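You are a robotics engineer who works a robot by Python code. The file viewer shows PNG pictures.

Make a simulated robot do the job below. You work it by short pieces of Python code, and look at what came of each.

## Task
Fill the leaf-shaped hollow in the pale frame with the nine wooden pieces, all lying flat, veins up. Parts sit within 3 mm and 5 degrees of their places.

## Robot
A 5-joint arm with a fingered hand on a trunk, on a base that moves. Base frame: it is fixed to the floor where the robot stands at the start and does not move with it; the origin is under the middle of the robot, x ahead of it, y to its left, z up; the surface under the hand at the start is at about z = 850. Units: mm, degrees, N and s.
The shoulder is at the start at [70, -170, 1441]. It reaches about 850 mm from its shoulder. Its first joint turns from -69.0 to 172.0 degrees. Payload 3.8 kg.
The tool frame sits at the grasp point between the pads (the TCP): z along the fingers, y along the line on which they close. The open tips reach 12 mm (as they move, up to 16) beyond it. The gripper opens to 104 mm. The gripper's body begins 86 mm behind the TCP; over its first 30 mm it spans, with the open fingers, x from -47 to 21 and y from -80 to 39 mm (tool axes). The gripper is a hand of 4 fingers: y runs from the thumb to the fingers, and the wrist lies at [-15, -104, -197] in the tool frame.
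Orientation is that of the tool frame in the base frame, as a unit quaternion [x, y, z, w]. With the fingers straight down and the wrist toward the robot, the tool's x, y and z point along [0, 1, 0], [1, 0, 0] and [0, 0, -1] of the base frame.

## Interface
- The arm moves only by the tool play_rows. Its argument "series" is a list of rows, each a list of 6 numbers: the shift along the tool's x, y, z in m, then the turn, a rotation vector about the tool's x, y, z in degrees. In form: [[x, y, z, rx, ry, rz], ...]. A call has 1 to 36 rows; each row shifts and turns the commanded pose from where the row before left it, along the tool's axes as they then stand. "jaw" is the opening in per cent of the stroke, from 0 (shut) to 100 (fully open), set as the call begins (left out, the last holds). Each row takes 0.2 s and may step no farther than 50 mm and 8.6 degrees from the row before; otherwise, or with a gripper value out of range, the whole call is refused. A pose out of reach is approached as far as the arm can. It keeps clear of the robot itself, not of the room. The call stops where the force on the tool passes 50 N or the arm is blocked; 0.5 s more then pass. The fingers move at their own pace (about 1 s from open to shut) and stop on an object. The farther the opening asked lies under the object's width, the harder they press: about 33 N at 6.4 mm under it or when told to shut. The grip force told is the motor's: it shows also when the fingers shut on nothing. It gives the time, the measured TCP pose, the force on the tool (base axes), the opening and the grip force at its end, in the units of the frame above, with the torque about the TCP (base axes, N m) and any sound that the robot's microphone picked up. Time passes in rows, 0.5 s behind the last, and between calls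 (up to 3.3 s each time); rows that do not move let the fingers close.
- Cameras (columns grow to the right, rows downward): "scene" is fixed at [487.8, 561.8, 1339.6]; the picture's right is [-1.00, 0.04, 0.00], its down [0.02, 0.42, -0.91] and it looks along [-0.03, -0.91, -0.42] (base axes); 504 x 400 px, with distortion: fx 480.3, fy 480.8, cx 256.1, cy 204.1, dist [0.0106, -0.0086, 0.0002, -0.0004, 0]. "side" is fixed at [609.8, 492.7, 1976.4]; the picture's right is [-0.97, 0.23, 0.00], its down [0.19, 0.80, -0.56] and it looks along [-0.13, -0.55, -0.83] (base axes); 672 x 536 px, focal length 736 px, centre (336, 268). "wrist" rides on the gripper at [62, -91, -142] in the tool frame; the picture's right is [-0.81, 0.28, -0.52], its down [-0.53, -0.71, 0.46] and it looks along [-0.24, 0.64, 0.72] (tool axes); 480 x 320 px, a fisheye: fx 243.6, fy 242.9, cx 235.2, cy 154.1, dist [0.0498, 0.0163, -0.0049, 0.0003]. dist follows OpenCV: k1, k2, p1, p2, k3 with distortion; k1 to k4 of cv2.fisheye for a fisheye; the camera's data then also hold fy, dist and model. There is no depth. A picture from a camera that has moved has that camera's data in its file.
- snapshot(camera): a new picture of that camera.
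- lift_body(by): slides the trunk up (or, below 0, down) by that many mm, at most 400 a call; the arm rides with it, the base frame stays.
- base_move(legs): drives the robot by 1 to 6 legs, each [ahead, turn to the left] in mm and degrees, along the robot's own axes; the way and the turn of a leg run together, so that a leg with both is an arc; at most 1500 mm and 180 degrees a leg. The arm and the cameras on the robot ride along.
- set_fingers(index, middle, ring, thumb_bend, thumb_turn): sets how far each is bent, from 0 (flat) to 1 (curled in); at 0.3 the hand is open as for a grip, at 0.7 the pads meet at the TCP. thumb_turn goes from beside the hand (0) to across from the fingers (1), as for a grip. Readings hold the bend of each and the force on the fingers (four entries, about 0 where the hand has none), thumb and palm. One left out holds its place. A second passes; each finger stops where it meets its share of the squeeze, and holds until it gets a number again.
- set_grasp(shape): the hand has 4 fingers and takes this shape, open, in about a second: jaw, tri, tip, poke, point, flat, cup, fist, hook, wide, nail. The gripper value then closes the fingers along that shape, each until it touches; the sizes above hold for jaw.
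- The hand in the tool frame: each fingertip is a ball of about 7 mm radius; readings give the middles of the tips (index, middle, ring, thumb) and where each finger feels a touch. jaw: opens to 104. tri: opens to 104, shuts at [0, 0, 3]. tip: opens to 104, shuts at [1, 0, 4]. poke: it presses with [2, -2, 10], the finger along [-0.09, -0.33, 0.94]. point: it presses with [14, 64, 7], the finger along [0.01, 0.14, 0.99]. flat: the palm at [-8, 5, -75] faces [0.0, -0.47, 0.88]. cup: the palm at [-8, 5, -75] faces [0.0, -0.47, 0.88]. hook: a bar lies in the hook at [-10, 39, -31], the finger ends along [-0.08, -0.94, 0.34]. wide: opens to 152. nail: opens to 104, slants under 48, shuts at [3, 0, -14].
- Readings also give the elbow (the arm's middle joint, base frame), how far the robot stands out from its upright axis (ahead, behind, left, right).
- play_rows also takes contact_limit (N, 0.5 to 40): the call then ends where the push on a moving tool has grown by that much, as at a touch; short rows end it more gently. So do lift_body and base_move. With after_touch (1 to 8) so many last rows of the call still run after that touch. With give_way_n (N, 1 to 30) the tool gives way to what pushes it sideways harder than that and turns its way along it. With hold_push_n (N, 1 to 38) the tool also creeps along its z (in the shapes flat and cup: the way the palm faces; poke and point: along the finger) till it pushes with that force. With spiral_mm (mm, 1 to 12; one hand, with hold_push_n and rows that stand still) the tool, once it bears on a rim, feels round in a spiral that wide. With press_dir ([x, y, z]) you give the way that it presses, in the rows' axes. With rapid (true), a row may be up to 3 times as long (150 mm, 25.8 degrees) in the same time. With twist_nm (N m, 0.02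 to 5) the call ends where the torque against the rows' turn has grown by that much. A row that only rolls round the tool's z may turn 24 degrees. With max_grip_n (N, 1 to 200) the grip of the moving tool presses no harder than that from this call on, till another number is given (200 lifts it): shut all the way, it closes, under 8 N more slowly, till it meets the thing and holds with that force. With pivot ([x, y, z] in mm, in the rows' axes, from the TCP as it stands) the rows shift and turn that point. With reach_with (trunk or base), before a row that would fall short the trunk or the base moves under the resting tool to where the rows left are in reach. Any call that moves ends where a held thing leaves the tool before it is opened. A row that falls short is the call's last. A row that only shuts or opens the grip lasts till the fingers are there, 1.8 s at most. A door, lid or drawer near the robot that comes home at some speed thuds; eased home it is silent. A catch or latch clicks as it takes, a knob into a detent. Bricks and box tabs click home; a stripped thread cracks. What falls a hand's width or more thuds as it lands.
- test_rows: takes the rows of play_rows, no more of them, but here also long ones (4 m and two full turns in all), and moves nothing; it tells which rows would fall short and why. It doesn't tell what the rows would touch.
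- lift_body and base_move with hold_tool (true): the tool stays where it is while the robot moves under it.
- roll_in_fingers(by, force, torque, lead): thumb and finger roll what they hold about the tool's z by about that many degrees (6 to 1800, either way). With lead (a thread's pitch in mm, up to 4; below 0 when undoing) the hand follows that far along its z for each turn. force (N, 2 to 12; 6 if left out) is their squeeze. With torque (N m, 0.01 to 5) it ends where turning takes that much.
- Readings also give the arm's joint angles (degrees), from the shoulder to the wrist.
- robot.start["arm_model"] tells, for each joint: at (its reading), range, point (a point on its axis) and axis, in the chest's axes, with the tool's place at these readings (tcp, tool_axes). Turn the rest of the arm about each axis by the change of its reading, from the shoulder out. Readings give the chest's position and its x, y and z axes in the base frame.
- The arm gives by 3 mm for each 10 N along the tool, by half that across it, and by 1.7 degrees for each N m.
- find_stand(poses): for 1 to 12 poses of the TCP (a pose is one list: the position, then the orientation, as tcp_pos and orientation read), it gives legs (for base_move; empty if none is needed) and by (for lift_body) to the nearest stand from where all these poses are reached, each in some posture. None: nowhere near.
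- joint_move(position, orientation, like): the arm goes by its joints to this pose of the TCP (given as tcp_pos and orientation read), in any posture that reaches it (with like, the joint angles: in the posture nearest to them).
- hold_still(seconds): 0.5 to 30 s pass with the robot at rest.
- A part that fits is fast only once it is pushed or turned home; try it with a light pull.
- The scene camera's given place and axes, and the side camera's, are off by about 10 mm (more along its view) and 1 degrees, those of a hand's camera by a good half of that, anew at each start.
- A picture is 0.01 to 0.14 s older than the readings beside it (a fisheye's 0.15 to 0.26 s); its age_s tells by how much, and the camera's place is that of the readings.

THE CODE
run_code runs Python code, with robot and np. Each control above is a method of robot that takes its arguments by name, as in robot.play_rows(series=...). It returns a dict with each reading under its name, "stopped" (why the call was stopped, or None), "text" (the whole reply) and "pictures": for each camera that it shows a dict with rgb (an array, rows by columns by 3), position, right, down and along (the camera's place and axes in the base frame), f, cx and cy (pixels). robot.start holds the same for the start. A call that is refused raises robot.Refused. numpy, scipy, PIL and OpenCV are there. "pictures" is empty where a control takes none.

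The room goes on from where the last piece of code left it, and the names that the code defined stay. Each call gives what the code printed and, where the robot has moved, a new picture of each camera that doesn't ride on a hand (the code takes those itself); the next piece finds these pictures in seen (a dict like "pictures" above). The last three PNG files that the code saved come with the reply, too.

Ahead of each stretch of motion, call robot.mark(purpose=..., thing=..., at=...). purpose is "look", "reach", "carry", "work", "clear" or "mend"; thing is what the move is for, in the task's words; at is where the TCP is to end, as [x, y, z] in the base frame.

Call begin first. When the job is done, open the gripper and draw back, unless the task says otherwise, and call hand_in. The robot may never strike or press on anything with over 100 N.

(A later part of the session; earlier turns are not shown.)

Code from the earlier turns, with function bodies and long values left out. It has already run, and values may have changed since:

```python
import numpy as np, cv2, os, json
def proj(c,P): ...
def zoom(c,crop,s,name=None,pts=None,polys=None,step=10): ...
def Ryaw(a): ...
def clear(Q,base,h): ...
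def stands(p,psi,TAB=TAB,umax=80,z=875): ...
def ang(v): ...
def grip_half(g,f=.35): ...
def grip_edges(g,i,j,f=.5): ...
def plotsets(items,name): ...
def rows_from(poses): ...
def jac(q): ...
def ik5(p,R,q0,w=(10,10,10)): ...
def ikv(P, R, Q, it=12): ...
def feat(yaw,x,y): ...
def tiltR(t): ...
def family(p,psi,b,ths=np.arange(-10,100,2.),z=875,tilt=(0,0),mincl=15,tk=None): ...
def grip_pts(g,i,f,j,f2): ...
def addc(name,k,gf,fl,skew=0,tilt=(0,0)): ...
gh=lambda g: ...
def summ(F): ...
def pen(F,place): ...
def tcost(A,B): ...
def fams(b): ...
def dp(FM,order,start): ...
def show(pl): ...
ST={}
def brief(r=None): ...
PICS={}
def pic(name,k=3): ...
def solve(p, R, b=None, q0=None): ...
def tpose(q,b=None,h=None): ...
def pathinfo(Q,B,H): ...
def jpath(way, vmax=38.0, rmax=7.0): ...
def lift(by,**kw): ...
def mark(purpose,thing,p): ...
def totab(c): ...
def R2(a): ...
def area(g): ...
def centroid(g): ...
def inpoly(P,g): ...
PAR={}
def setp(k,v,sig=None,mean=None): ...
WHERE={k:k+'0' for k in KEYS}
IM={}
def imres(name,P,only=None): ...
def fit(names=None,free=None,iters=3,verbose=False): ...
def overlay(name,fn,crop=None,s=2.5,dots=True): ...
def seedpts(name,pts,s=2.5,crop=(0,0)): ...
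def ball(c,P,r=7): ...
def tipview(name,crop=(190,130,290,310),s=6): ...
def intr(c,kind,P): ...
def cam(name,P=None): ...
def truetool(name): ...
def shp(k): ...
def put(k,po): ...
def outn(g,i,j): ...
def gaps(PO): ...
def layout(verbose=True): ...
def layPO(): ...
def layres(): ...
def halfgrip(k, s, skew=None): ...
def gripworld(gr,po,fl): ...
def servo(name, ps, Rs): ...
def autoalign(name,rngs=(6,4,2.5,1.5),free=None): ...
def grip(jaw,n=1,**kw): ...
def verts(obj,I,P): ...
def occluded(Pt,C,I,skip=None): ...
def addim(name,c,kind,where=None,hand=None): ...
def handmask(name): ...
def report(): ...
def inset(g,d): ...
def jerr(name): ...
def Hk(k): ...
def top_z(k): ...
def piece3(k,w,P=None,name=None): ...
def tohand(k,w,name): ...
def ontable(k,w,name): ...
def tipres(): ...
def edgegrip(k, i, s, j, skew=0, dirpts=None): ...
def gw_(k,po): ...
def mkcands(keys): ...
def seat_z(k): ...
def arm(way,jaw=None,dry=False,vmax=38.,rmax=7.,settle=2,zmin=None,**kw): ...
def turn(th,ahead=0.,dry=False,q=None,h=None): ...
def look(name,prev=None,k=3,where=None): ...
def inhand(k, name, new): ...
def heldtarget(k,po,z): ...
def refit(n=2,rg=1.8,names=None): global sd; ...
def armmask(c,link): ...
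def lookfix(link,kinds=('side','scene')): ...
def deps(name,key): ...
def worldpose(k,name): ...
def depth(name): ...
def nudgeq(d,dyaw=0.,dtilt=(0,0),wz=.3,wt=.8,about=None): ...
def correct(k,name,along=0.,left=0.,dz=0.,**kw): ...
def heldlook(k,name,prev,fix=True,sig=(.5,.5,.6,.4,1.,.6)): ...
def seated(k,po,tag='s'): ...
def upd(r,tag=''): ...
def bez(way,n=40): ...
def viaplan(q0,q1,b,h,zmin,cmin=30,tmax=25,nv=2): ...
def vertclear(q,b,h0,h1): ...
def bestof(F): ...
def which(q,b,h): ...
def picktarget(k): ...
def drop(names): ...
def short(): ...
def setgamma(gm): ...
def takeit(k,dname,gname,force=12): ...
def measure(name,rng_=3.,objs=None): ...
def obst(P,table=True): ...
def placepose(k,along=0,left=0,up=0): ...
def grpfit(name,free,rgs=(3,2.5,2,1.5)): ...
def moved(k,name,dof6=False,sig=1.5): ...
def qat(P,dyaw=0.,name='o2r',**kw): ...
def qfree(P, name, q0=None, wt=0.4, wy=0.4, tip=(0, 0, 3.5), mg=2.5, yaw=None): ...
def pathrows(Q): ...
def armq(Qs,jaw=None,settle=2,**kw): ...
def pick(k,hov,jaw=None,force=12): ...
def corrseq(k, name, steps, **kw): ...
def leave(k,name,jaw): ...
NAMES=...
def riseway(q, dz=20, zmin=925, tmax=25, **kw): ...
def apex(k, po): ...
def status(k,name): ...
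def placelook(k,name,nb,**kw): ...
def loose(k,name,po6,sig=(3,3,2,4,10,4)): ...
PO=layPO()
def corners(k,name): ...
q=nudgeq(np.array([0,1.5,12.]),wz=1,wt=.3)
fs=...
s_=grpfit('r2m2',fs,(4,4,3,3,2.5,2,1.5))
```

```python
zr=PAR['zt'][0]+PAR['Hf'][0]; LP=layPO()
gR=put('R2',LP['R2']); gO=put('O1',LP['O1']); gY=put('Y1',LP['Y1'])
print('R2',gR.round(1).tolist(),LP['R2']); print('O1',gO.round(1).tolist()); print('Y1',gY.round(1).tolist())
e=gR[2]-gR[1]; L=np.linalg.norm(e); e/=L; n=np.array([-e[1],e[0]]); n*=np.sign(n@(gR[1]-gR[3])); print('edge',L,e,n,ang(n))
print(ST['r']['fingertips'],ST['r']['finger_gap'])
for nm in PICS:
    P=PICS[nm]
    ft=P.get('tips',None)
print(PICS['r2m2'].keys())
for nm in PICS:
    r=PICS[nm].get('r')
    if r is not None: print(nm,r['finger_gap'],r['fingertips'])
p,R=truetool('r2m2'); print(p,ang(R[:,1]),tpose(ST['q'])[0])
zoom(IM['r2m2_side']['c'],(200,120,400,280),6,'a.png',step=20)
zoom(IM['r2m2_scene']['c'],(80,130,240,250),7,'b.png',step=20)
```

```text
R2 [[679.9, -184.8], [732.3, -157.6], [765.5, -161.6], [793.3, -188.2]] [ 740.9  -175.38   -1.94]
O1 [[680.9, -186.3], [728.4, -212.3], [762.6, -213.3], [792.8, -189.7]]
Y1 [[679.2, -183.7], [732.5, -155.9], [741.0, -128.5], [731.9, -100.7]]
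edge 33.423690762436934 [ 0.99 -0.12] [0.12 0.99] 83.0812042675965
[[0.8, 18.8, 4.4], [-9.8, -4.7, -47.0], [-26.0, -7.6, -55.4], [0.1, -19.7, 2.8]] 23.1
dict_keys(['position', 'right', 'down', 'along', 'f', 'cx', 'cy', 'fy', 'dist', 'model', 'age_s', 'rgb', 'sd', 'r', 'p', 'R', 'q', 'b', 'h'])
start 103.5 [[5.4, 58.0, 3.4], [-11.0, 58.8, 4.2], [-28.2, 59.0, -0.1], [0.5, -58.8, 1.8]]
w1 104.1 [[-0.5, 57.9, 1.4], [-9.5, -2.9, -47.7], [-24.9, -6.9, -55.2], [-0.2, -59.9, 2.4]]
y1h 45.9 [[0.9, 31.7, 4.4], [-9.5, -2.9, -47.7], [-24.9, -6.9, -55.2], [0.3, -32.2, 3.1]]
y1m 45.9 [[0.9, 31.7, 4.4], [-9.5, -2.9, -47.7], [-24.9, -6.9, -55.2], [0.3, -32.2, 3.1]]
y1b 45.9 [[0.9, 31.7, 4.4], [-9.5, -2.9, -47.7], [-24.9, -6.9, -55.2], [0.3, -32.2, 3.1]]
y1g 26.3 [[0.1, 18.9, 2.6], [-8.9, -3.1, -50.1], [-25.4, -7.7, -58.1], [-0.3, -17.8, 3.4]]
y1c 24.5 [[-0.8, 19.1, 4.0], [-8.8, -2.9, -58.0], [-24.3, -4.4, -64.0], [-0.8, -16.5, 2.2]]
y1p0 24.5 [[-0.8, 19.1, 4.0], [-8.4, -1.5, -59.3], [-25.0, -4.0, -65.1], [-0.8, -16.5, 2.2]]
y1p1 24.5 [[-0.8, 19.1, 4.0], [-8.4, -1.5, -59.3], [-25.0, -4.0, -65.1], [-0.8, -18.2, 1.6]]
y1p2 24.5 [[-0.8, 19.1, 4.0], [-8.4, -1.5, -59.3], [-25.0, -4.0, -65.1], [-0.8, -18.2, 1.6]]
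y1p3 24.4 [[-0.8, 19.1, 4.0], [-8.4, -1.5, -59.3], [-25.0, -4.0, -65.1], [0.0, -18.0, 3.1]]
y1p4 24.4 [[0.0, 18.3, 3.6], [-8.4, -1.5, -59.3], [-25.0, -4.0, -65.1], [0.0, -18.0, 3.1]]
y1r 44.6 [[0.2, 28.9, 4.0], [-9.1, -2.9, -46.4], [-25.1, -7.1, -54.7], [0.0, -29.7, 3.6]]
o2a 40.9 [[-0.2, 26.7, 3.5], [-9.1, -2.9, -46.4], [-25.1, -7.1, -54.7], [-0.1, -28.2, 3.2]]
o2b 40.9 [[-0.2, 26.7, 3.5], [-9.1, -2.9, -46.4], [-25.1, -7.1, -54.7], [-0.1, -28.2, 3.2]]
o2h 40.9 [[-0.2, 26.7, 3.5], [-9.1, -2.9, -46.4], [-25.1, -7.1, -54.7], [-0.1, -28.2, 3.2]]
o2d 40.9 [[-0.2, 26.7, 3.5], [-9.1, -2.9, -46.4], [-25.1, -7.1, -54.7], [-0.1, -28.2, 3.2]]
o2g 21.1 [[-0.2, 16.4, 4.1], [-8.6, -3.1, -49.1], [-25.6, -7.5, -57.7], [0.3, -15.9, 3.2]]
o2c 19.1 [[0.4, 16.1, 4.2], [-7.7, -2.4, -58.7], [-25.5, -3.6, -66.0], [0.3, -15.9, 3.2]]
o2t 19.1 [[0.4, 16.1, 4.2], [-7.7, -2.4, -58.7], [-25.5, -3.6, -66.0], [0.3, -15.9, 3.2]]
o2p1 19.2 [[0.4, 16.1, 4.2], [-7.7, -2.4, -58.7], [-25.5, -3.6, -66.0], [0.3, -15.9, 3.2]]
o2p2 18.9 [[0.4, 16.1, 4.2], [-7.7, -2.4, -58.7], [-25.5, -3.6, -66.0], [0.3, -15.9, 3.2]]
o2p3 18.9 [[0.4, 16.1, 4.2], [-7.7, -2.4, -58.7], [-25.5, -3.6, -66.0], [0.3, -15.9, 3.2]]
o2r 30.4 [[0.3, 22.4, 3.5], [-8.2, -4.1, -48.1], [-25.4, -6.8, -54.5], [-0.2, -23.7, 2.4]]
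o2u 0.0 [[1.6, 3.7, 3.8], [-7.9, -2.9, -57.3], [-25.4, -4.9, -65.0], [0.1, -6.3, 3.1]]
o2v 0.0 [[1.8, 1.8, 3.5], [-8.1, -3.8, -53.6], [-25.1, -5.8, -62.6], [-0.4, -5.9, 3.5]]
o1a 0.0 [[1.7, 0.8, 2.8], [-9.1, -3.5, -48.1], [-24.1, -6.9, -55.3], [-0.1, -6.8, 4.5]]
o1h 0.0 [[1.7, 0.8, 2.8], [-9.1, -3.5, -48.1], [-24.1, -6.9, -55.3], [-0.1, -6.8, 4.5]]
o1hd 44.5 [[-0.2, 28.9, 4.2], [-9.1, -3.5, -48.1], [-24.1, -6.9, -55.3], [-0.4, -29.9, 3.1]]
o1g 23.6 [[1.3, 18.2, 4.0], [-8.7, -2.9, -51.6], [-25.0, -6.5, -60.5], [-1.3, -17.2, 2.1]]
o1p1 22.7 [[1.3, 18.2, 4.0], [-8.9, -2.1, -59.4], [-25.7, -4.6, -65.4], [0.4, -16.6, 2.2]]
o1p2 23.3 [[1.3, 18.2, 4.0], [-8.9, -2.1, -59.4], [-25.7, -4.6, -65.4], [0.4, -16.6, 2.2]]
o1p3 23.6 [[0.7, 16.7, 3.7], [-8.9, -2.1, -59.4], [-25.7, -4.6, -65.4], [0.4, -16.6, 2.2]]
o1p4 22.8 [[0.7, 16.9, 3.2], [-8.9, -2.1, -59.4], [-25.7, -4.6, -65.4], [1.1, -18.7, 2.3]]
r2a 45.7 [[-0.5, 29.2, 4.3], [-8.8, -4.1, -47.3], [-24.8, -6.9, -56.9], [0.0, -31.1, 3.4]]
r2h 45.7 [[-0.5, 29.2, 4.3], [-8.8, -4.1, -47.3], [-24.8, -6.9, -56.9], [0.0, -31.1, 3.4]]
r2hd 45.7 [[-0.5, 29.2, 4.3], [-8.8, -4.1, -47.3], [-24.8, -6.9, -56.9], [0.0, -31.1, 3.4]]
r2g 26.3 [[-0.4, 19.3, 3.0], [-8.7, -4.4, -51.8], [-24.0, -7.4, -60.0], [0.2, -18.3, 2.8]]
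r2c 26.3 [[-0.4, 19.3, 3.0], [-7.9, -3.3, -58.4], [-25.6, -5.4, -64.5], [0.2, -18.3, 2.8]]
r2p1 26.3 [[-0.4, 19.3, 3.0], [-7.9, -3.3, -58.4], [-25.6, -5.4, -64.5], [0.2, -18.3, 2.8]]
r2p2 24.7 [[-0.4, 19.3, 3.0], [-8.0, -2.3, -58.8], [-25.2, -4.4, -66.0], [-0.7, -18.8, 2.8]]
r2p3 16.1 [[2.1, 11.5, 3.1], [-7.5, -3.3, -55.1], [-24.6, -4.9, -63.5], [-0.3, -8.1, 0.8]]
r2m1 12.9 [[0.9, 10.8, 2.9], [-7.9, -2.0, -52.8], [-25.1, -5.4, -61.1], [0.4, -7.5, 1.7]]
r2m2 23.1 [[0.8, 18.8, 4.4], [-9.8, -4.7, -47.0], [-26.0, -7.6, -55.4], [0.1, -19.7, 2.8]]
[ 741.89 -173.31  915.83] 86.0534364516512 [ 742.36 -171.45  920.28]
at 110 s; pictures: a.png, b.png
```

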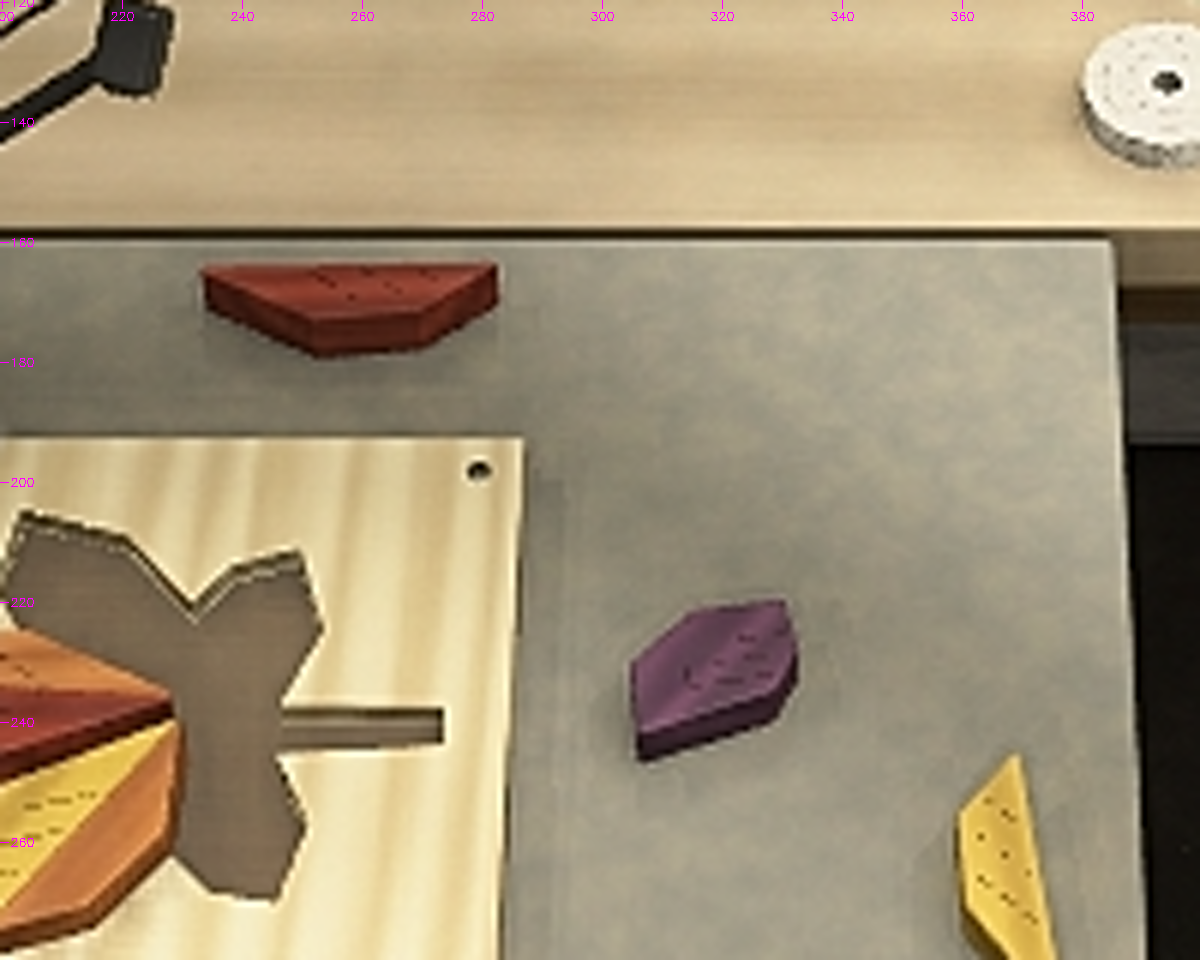

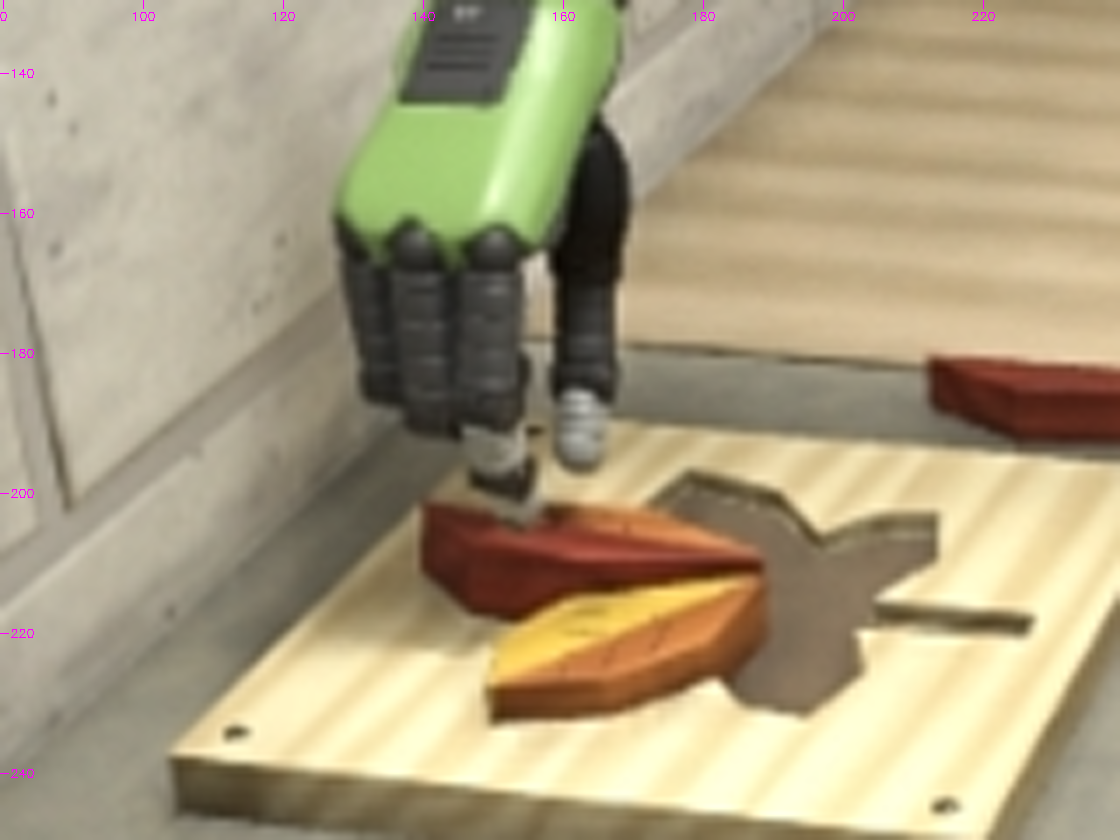

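```python
cp=gR[1]+e*L*.78; ball=cp+n*11.5
pt,Rt=truetool('r2m2'); Rs=Ryaw(86.); ps=np.r_[ball,zr+11.5]-Rs@[0,38.5,3.8]; print(ps)
q,by=servo('r2m2',ps,Rs)
print(vertclear(q,ST['b'],ST['h'],ST['h']+by),which(q,ST['b'],ST['h']+by))
mark('mend',NAMES['R2'],ps)
arm([q],jaw=61,settle=3)
look('r2m3'); autoalign('r2m3',(4,2.5,1.5)); p,R=truetool('r2m3'); ft=np.array(ST['r']['fingertips'])
print(p,ft,'index',p+R@ft[0],'want',ball,'thumb',p+R@ft[3])
overlay('r2m3','a.png',crop=(100,100,340,300),s=5)
zoom(IM['r2m3']['c'],(100,100,340,300),5,'b.png',step=50)
```

```text
[ 756.9  -187.75  886.82]
servo: shift [ 15.01 -14.44 -29.02] turn [-0.9  -2.51 -0.07] dq [ 0.02  0.11 -3.59  1.38 -1.37] arm dz 10.2 trunk -39.2
44.70689450156135 [(11, [766.0, -291.0, 1089.0], 45), (13, [768.0, -258.0, 1045.0], 46), (14, [766.0, -290.0, 1088.0], 48)]
arm: 2 rows, clearance 45, tcp z 920..930, tilt max 3, end [ 757.4 -185.9  930.4]
t 111.4 stop None | tcp(t) [ 755.4 -188.9  926.6] yaw 86.01 tilt [0.17 0.32] | q [-53.3 109.3  55.9  62.2  70.7] h 1218.6 b [72.34  4.12 38.53] | F [-0.6, -0.1, -1.1] gap 63.2 grip 0.0
   q err [-0.23 -0.37  0.37 -0.61  0.06]
r2m3 n 581 med px 0.12 e [ 0.56  0.63 -0.31  0.1  -0.08 -0.03]
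[ 756.41 -187.63  926.42] [[  0.9  38.1   4.3]
 [ -9.8  -4.7 -47. ]
 [-26.   -7.6 -55.4]
 [  0.  -39.8   3.1]] index [ 758.19 -149.57  922.08] want [ 759.58 -149.34] thumb [ 753.58 -227.33  923.36]
at 111 s; pictures: scene, side, a.png, b.png
```

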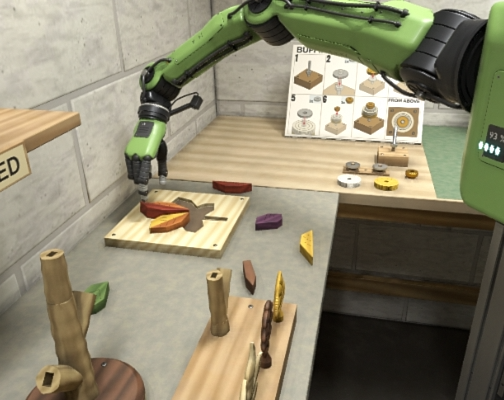

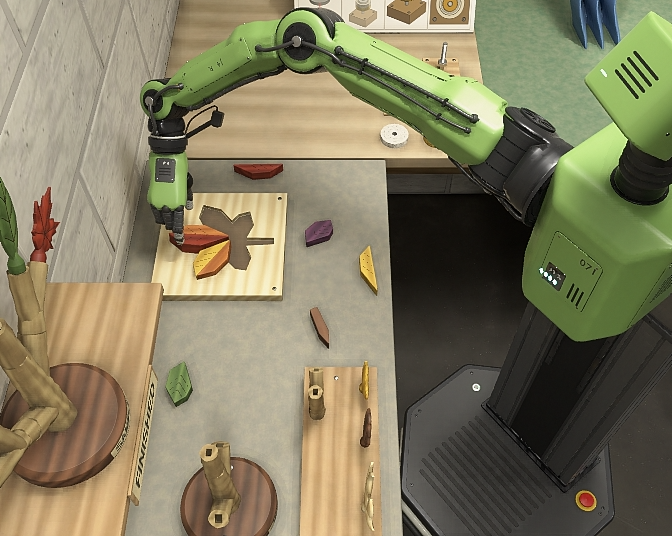

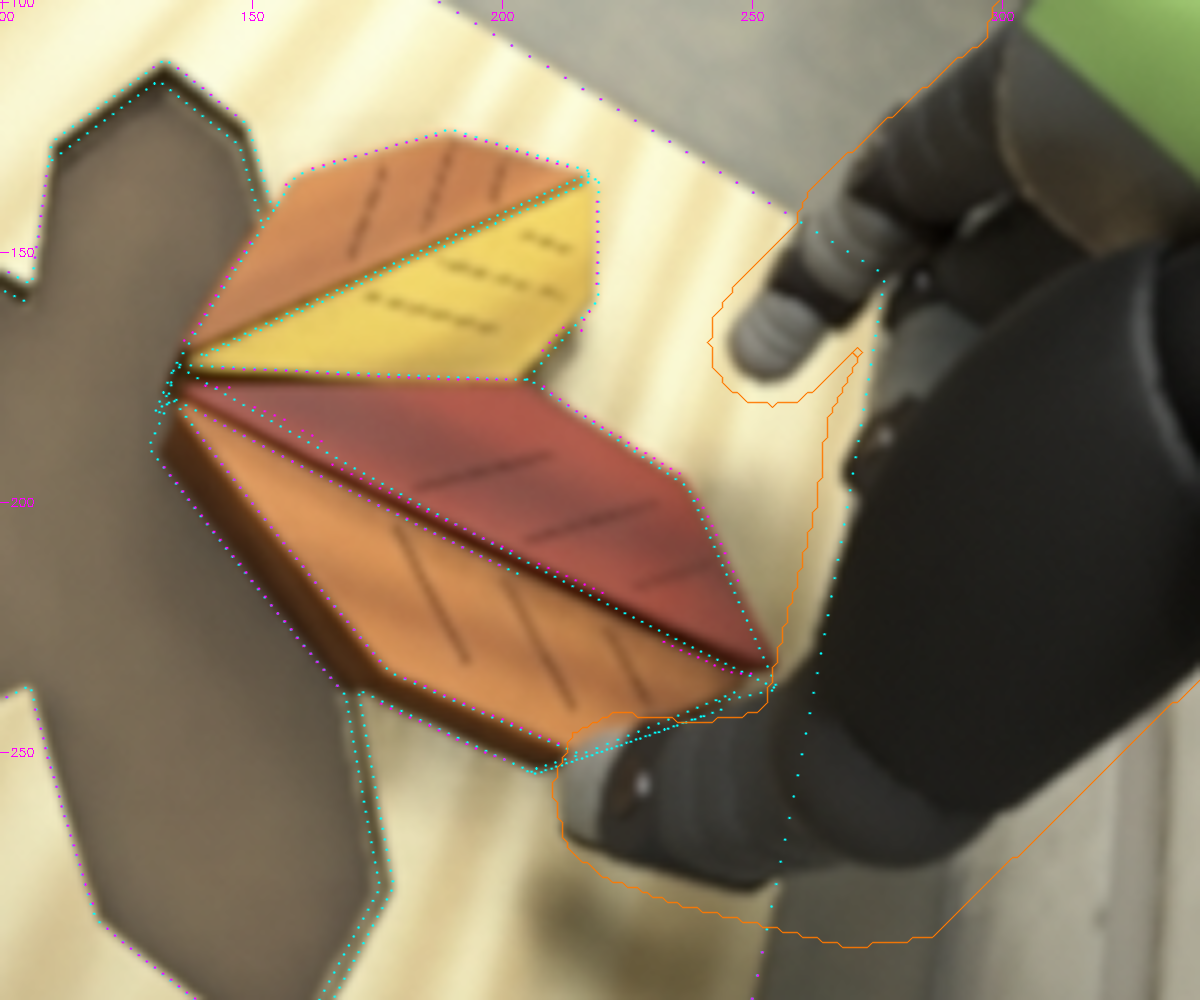

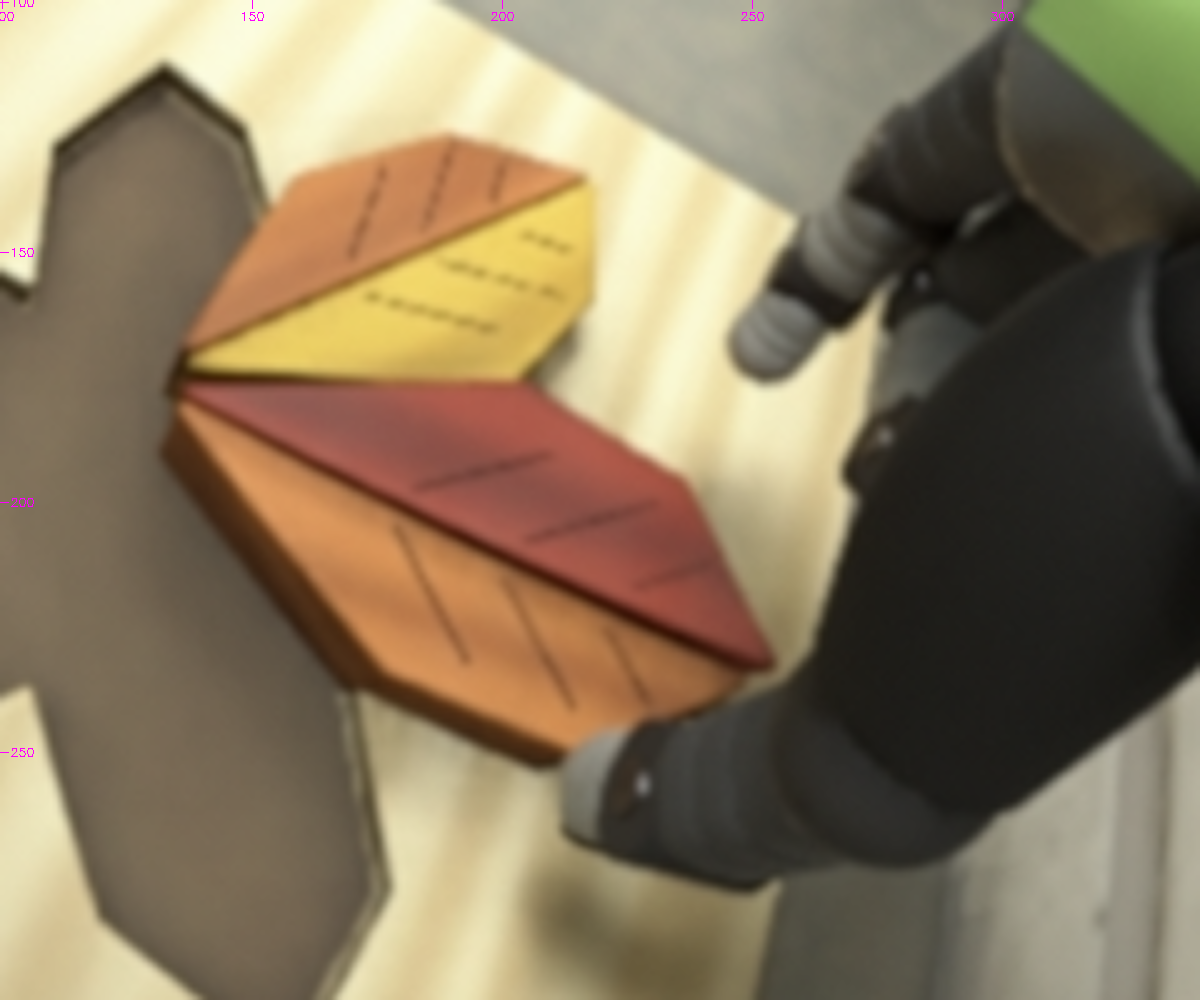

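```python
lookfix('r2m3')
f1=loose('R2','r2m3',PAR['po_'+WHERE['R2']].copy()); f2=moved('O1','r2m3',sig=1.5)
s_=grpfit('r2m3',[f1,f2],(3,2.5,2,1.5,1.5))
print(PAR[f1],s_[f1],PAR[f2],s_[f2])
corners('R2','r2m3'); corners('O1','r2m3'); status('R2','r2m3'); status('O1','r2m3')
overlay('r2m3','a.png',crop=(100,100,340,300),s=5)
overlay('r2m3_side','b.png',crop=(150,190,290,300),s=8)
overlay('r2m3_scene','c.png',crop=(120,180,240,250),s=9)
```

```text
Traceback (most recent call last):
  File "code89", line 1, in <module>
    lookfix('r2m3')
    ~~~~~~~^^^^^^^^
  File "code35", line 15, in lookfix
    IM[nm]['hand']=IM[kd+'0']['hand']+armmask(cam(nm),link)
                                      ~~~~~~~^^^^^^^^^^^^^^
  File "code35", line 10, in armmask
    out.append(cv2.convexHull(np.vstack([ball(c,a,r+1),ball(c,b_,r+1)]).round().astype(np.int32))[:,0].tolist())
                                         ~~~~^^^^^^^^^
TypeError: 'numpy.ndarray' object is not callable
at 111 s; pictures: none, as the robot has not moved
```

```python
import linecache,re
ballc=ball.copy()
defs={}
for i in range(0,95):
    ls=linecache.getlines(f'code{i}')
    for j,l in enumerate(ls):
        m=re.match(r'def (\w+)\(',l)
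        if m: defs[m.group(1)]=(i,j)
print(len(defs)); bad=[k for k in defs if not callable(globals().get(k))]; print('not callable now',bad)
for k in bad:
    i,j=defs[k]; ls=linecache.getlines(f'code{i}'); src=[ls[j]]
    for l in ls[j+1:]:
        if l.startswith(' '): src.append(l)
        else: break
    print(i,''.join(src))
print(sorted(defs))
```

```text
152
not callable now ['ball']
23 def ball(c,P,r=7):
    d=P-c['position']; d/=np.linalg.norm(d); u=np.cross(d,[0,0,1.]); u/=np.linalg.norm(u); v=np.cross(d,u); t=np.linspace(0,2*np.pi,24,endpoint=False)[:,None]
    return proj(c,P+r*(np.cos(t)*u+np.sin(t)*v))

['Hk', 'R2', 'Ryaw', 'Rz', 'addc', 'addim', 'adj', 'ang', 'apex', 'area', 'arm', 'armmask', 'armq', 'autoalign', 'ball', 'bestof', 'bez', 'brief', 'cam', 'camR', 'centroid', 'clear', 'corners', 'correct', 'corrseq', 'dbox', 'deps', 'depth', 'dp', 'drop', 'dseg', 'edgegrip', 'family', 'fams', 'feat', 'fit', 'fk', 'fkv', 'gaps', 'grid', 'grip', 'grip_edges', 'grip_half', 'grip_pts', 'gripworld', 'grpfit', 'gw_', 'halfgrip', 'handmask', 'heldlook', 'heldtarget', 'ik5', 'ik6', 'ikall', 'ikv', 'imres', 'inhand', 'inpoly', 'inset', 'intr', 'jac', 'jerr', 'jpath', 'layPO', 'layout', 'layres', 'leave', 'lift', 'look', 'lookfix', 'loose', 'mark', 'measure', 'mkcands', 'moved', 'nudgeq', 'o2p', 'obst', 'occluded', 'ontable', 'onz', 'orient_family', 'orient_sols', 'ortho', 'outn', 'overlay', 'pathinfo', 'pathrows', 'pen', 'pic', 'pick', 'picktarget', 'piece3', 'place_body', 'placelook', 'placepose', 'plotsets', 'proj', 'put', 'qat', 'qfree', 'ray', 'refit', 'report', 'res', 'rigid', 'riseway', 'rotm', 'rotv', 'rows_from', 'sang', 'save', 'seat_z', 'seated', 'seedpts', 'servo', 'setgamma', 'setp', 'short', 'show', 'shp', 'snapavg', 'solve', 'spheres', 'stands', 'status',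 'summ', 't2w', 'table_for', 'takeit', 'tcost', 'tiltR', 'tipres', 'tipview', 'tohand', 'top_z', 'totab', 'tpose', 'tri', 'truetool', 'turn', 'unpack', 'unz', 'upd', 'vertclear', 'verts', 'viaplan', 'w2t', 'which', 'worldpose', 'wrap', 'zoom']
at 111 s; pictures: none, as the robot has not moved
```

```python
def ball(c,P,r=7):
    d=P-c['position']; d/=np.linalg.norm(d); u=np.cross(d,[0,0,1.]); u/=np.linalg.norm(u); v=np.cross(d,u); t=np.linspace(0,2*np.pi,24,endpoint=False)[:,None]
    return proj(c,P+r*(np.cos(t)*u+np.sin(t)*v))
nR=n.copy(); eR=e.copy(); ZR=zr
lookfix('r2m3')
f1=loose('R2','r2m3',PAR['po_'+WHERE['R2']].copy()); f2=moved('O1','r2m3',sig=1.5)
s_=grpfit('r2m3',[f1,f2],(3,2.5,2,1.5,1.5))
print(PAR[f1],s_[f1],PAR[f2],s_[f2])
corners('R2','r2m3'); corners('O1','r2m3'); status('R2','r2m3'); status('O1','r2m3')
overlay('r2m3','a.png',crop=(100,100,340,300),s=5)
overlay('r2m3_side','b.png',crop=(150,190,290,300),s=8)
overlay('r2m3_scene','c.png',crop=(120,180,240,250),s=9)
```

```text
[ 739.14 -176.46   -0.19    4.86    6.81   -4.36] [0.17 0.08 0.15 0.11 0.39 0.26] [ 739.86 -198.46   -0.23    0.      0.      0.  ] [0.21 0.06 0.12 0.   0.   0.  ]
R2 top (along,left,z) [[-1.2, -2.4, 15.5], [-2.2, -1.5, 22.9], [-2.2, -0.7, 25.0], [-1.5, 0.1, 24.2]] 
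   bottom [[0.5, 0.5, -8.0], [-0.5, 1.4, -0.7], [-0.5, 2.1, 1.5], [0.2, 2.9, 0.6]]
O1 top (along,left,z) [[-0.4, -2.5, 15.2], [0.4, -0.8, 15.2], [0.4, 0.4, 15.2], [-0.5, 1.5, 15.2]] 
   bottom [[-0.4, -2.5, -7.2], [0.4, -0.8, -7.2], [0.4, 0.4, -7.2], [-0.5, 1.5, -7.2]]
R2 off place: along -0.45 left 1.00 turn 1.27 | underside over rim [-8.  -0.7  1.5  0.6]
   wall {1: [0.0, -0.6], 2: [0.1, -0.6]} neighbours {('O1', 'R2'): [3.6, 2.1], ('R2', 'Y1'): [2.8, 0.8]}
   apex 3.4
O1 off place: along -0.13 left -0.39 turn 2.04 | underside over rim [-7.2 -7.2 -7.2 -7.2]
   wall {1: [0.2, 1.4], 2: [0.8, 2.2]} neighbours {('O1', 'R2'): [1.0, 0.5]}
   apex 1.6
at 111 s; pictures: a.png, b.png, c.png
```

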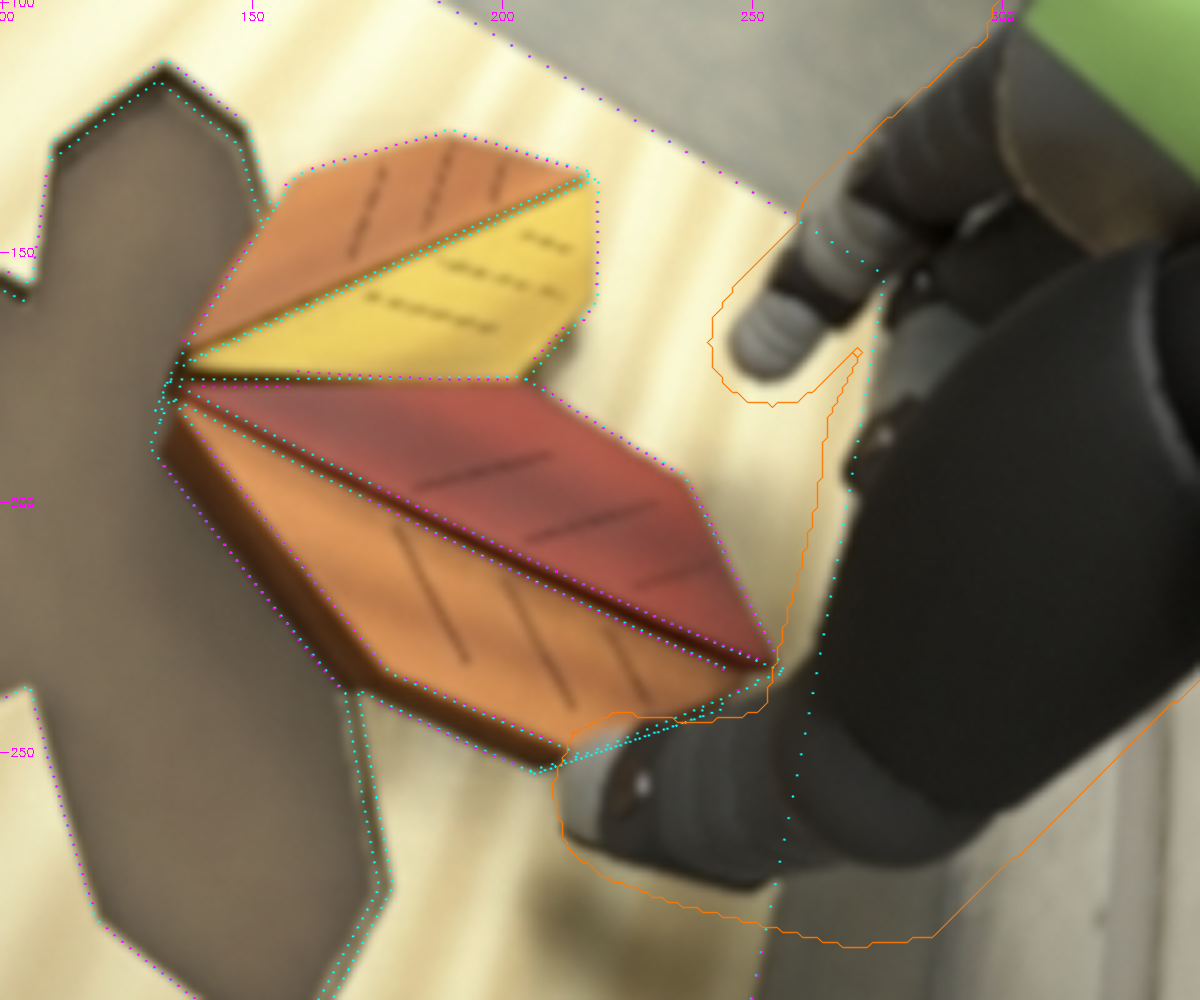

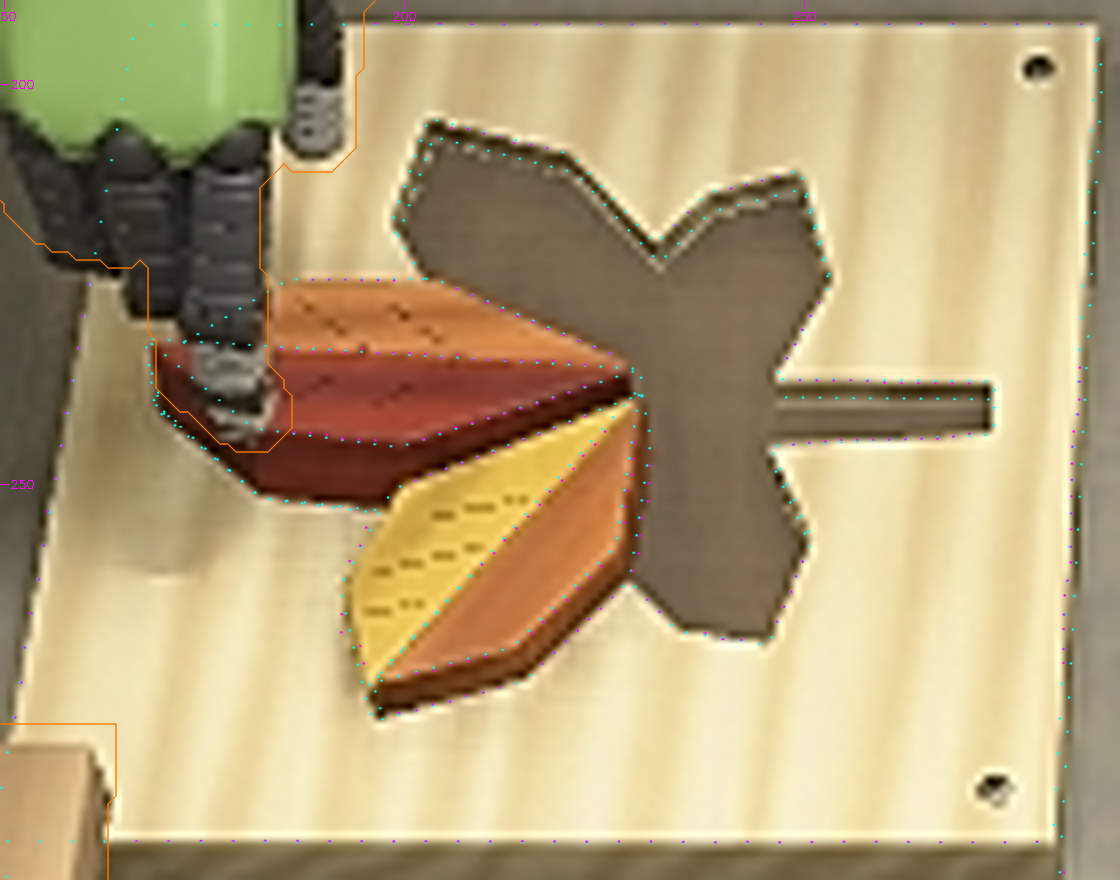

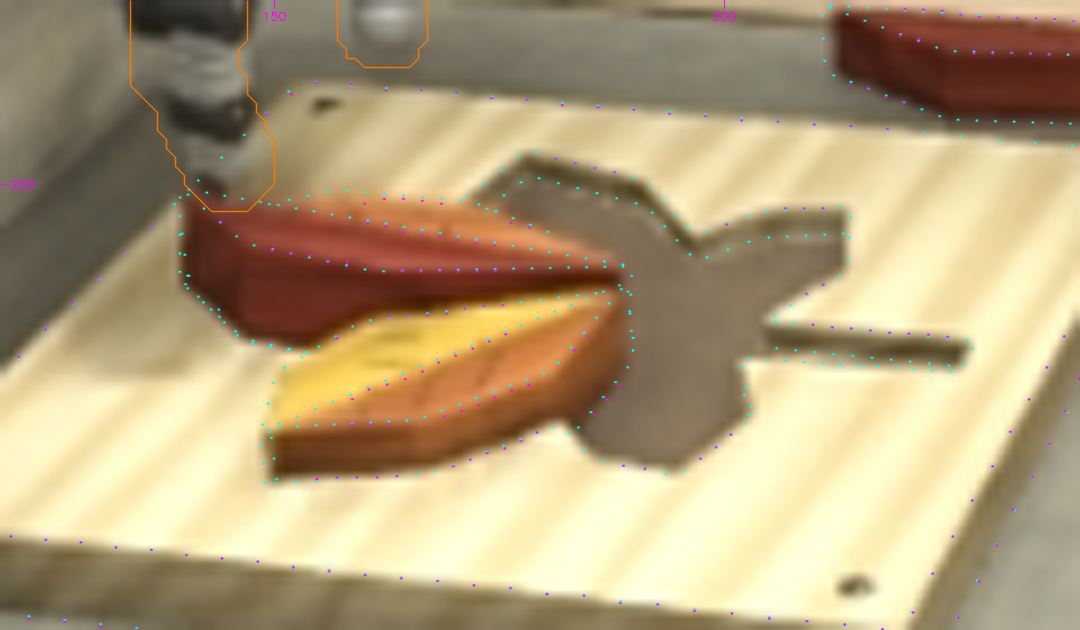

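```python
lift(-39.3,contact_limit=3)
look('r2m4'); autoalign('r2m4',(4,2.5,1.5)); p,R=truetool('r2m4'); ft=np.array(ST['r']['fingertips']); ib=p+R@ft[0]
print('index',ib,'from face',(ib[:2]-gR[1])@nR,'along',(ib[:2]-gR[1])@eR,'over rim',ib[2]-ZR,'thumb',p+R@ft[3])
zoom(IM['r2m4']['c'],(100,100,340,300),5,'b.png',step=50)
d=float((ib[:2]-gR[1])@nR)-4.0
q=nudgeq(np.r_[-nR*d-eR*1.5,0],wz=1,wt=.3,about=R@ft[0])
```

```text
t 114.6 stop None | tcp(t) [ 756.  -186.8  886.2] yaw 85.90 tilt [0.07 0.45] | q [-53.3 109.3  55.9  62.3  70.7] h 1179.6 b [72.35  4.08 38.53] | F [0.4, -0.4, -0.1] gap 63.2 grip 0.0
r2m4 n 689 med px 0.12 e [-0.27 -0.08 -0.02  0.03 -0.17  0.04]
index [ 757.68 -149.56  882.35] from face 11.050615649711336 along 24.210179022948058 over rim 10.833743910611247 thumb [ 753.1  -227.33  883.64]
nudge [-2.31 -6.84 -0.2 ] [0.32 0.37 0.  ] dq [-0.17 -0.65 -1.01  1.34 -0.42]
at 115 s; pictures: scene, side, b.png
```

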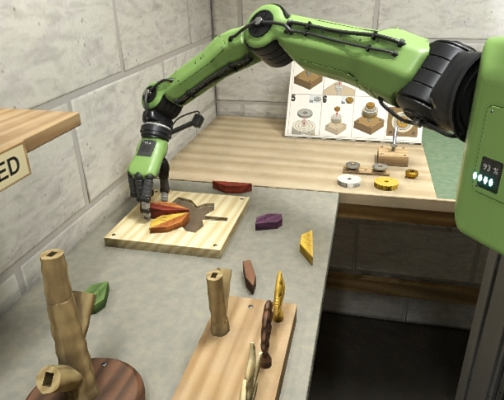

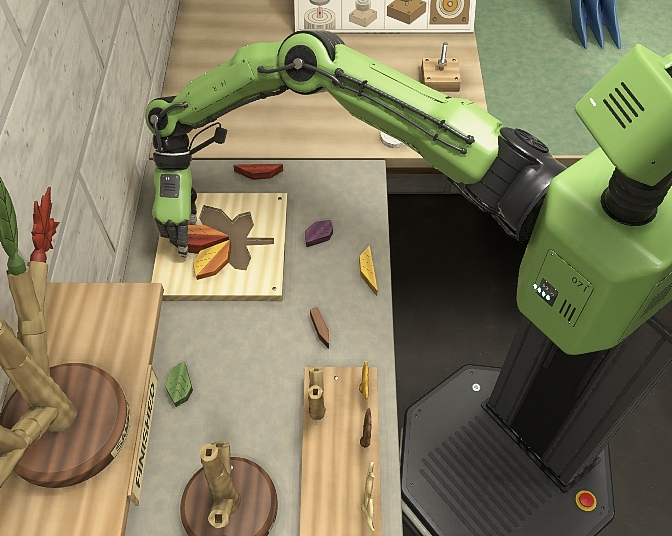

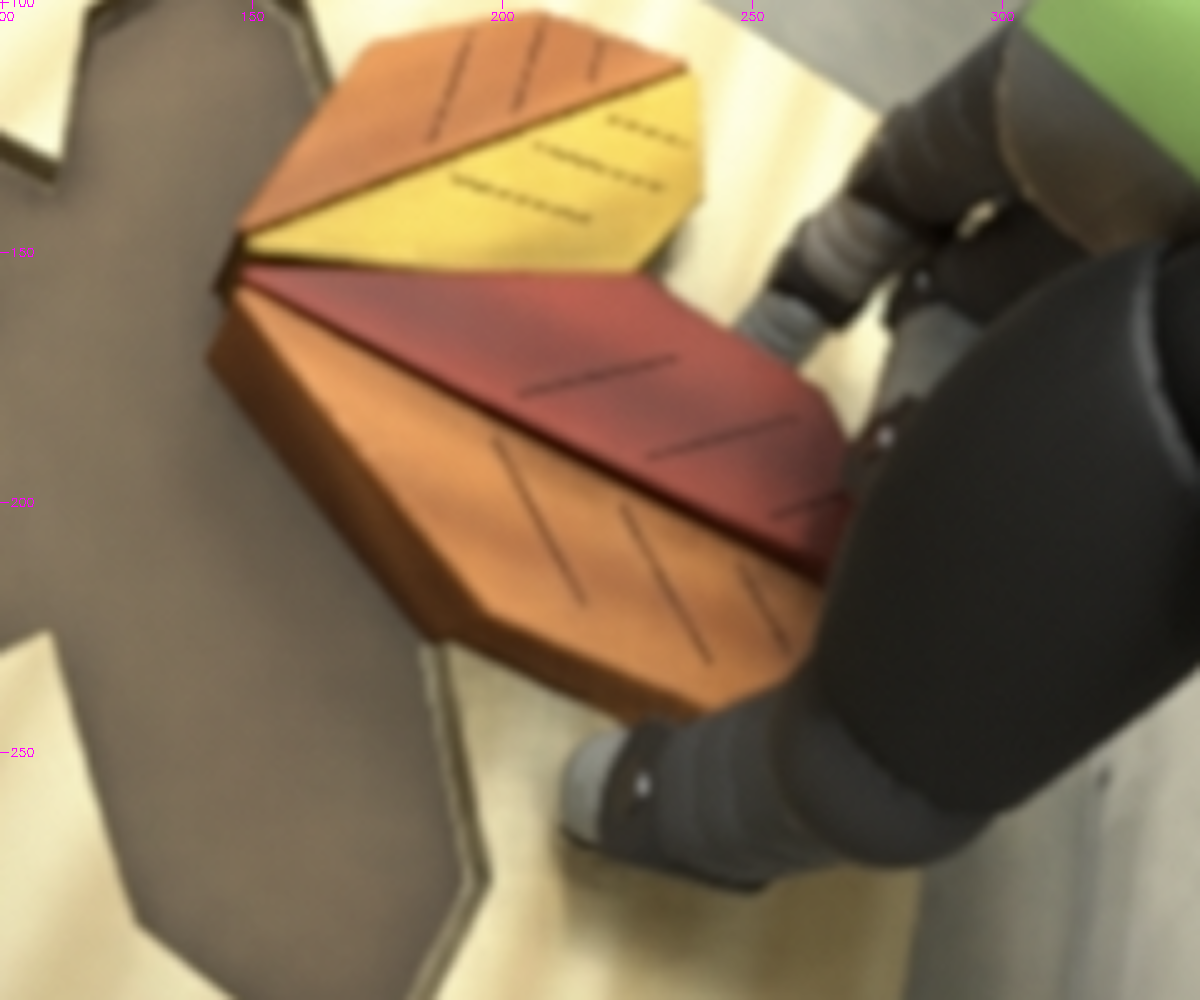

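```python
q0=ST['q'].copy(); Qs=np.array([q0+(q-q0)*t for t in (.25,.45,.58,.7,.8,.9,1.)])
r=armq(Qs,settle=2,contact_limit=2.5)
print(r['text'][:1500])
look('r2m5'); autoalign('r2m5',(4,2.5,1.5)); p,R=truetool('r2m5'); ft=np.array(ST['r']['fingertips']); ib=p+R@ft[0]
print('index',ib,'from face',(ib[:2]-gR[1])@nR,'along',(ib[:2]-gR[1])@eR,'over rim',ib[2]-ZR,'thumb',p+R@ft[3])
zoom(IM['r2m5']['c'],(100,80,340,280),5,'b.png',step=50)
overlay('r2m5','a.png',crop=(100,80,340,280),s=5)
```

```text
armq: 9 rows, clearance 45
t 116.8 stop None | tcp(t) [ 754.5 -195.   886.3] yaw 86.14 tilt [-0.02  0.58] | q [-53.5 108.7  54.9  63.5  70.1] h 1179.6 b [72.36  4.04 38.53] | F [-0.4, 0.6, 0.3] gap 65.4 grip 0.0
   mean force [0.09, -0.02, -0.08] touch [[0.5, 32.5, 4.1], None, None, None]
clock: 116.8
tcp_pos: [683.6, -374.1, 886.3]
orientation: [0.157, 0.988, 0.001, -0.005]
contact_force: [-0.4, 0.6, 0.3]
mean force: [0.09, -0.02, -0.08]
torque: [0.0, 0.03, 0.02]
finger_gap: 65.4
grasp_force: 0.0
shape: tip
bend: [0.45, 0.93, 0.95, 0.45, 1.0]
finger forces: [0.4, 0.0, 0.1, 0.0, 0.1, 0.0]
fingertips: [[0.0, 39.7, 3.7], [-9.8, -4.7, -47.0], [-26.0, -7.6, -55.4], [0.0, -39.8, 3.1]]
touch: [[0.5, 32.5, 4.1], -, -, -]
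joint angles: [-53.5, 108.7, 0.0, 54.9, 0.0, 63.5, 70.1]
elbow: [432.7, -388.5, 1221.8]
joints allow a turn about the tool's z of: [0.0, 0.0]
trunk travel left (down, up): [-632.0, 308.0]
robot x, y, heading: [69.6, -10.1, 24.1]
stands out: [466.0, 272.0, 309.0, 728.0]
chest position: [71.2, -14.8, 1179.2]
chest axes: [[0.9112, 0.412, -0.0001], [-0.412, 0.9112, 0.0003], [0.0002, -0.0002, 1.0]]
r2m5 n 641 med px 0.18 e [-0.3   0.68 -0.55  0.06 -0.2  -0.01]
index [ 756.66 -154.62  882.48] from face 5.912840658583262 along 23.80415802388757 over rim 10.964008487753404 thumb [ 751.25 -233.93  882.88]
at 117 s; pictures: scene, side, b.png, a.png
```

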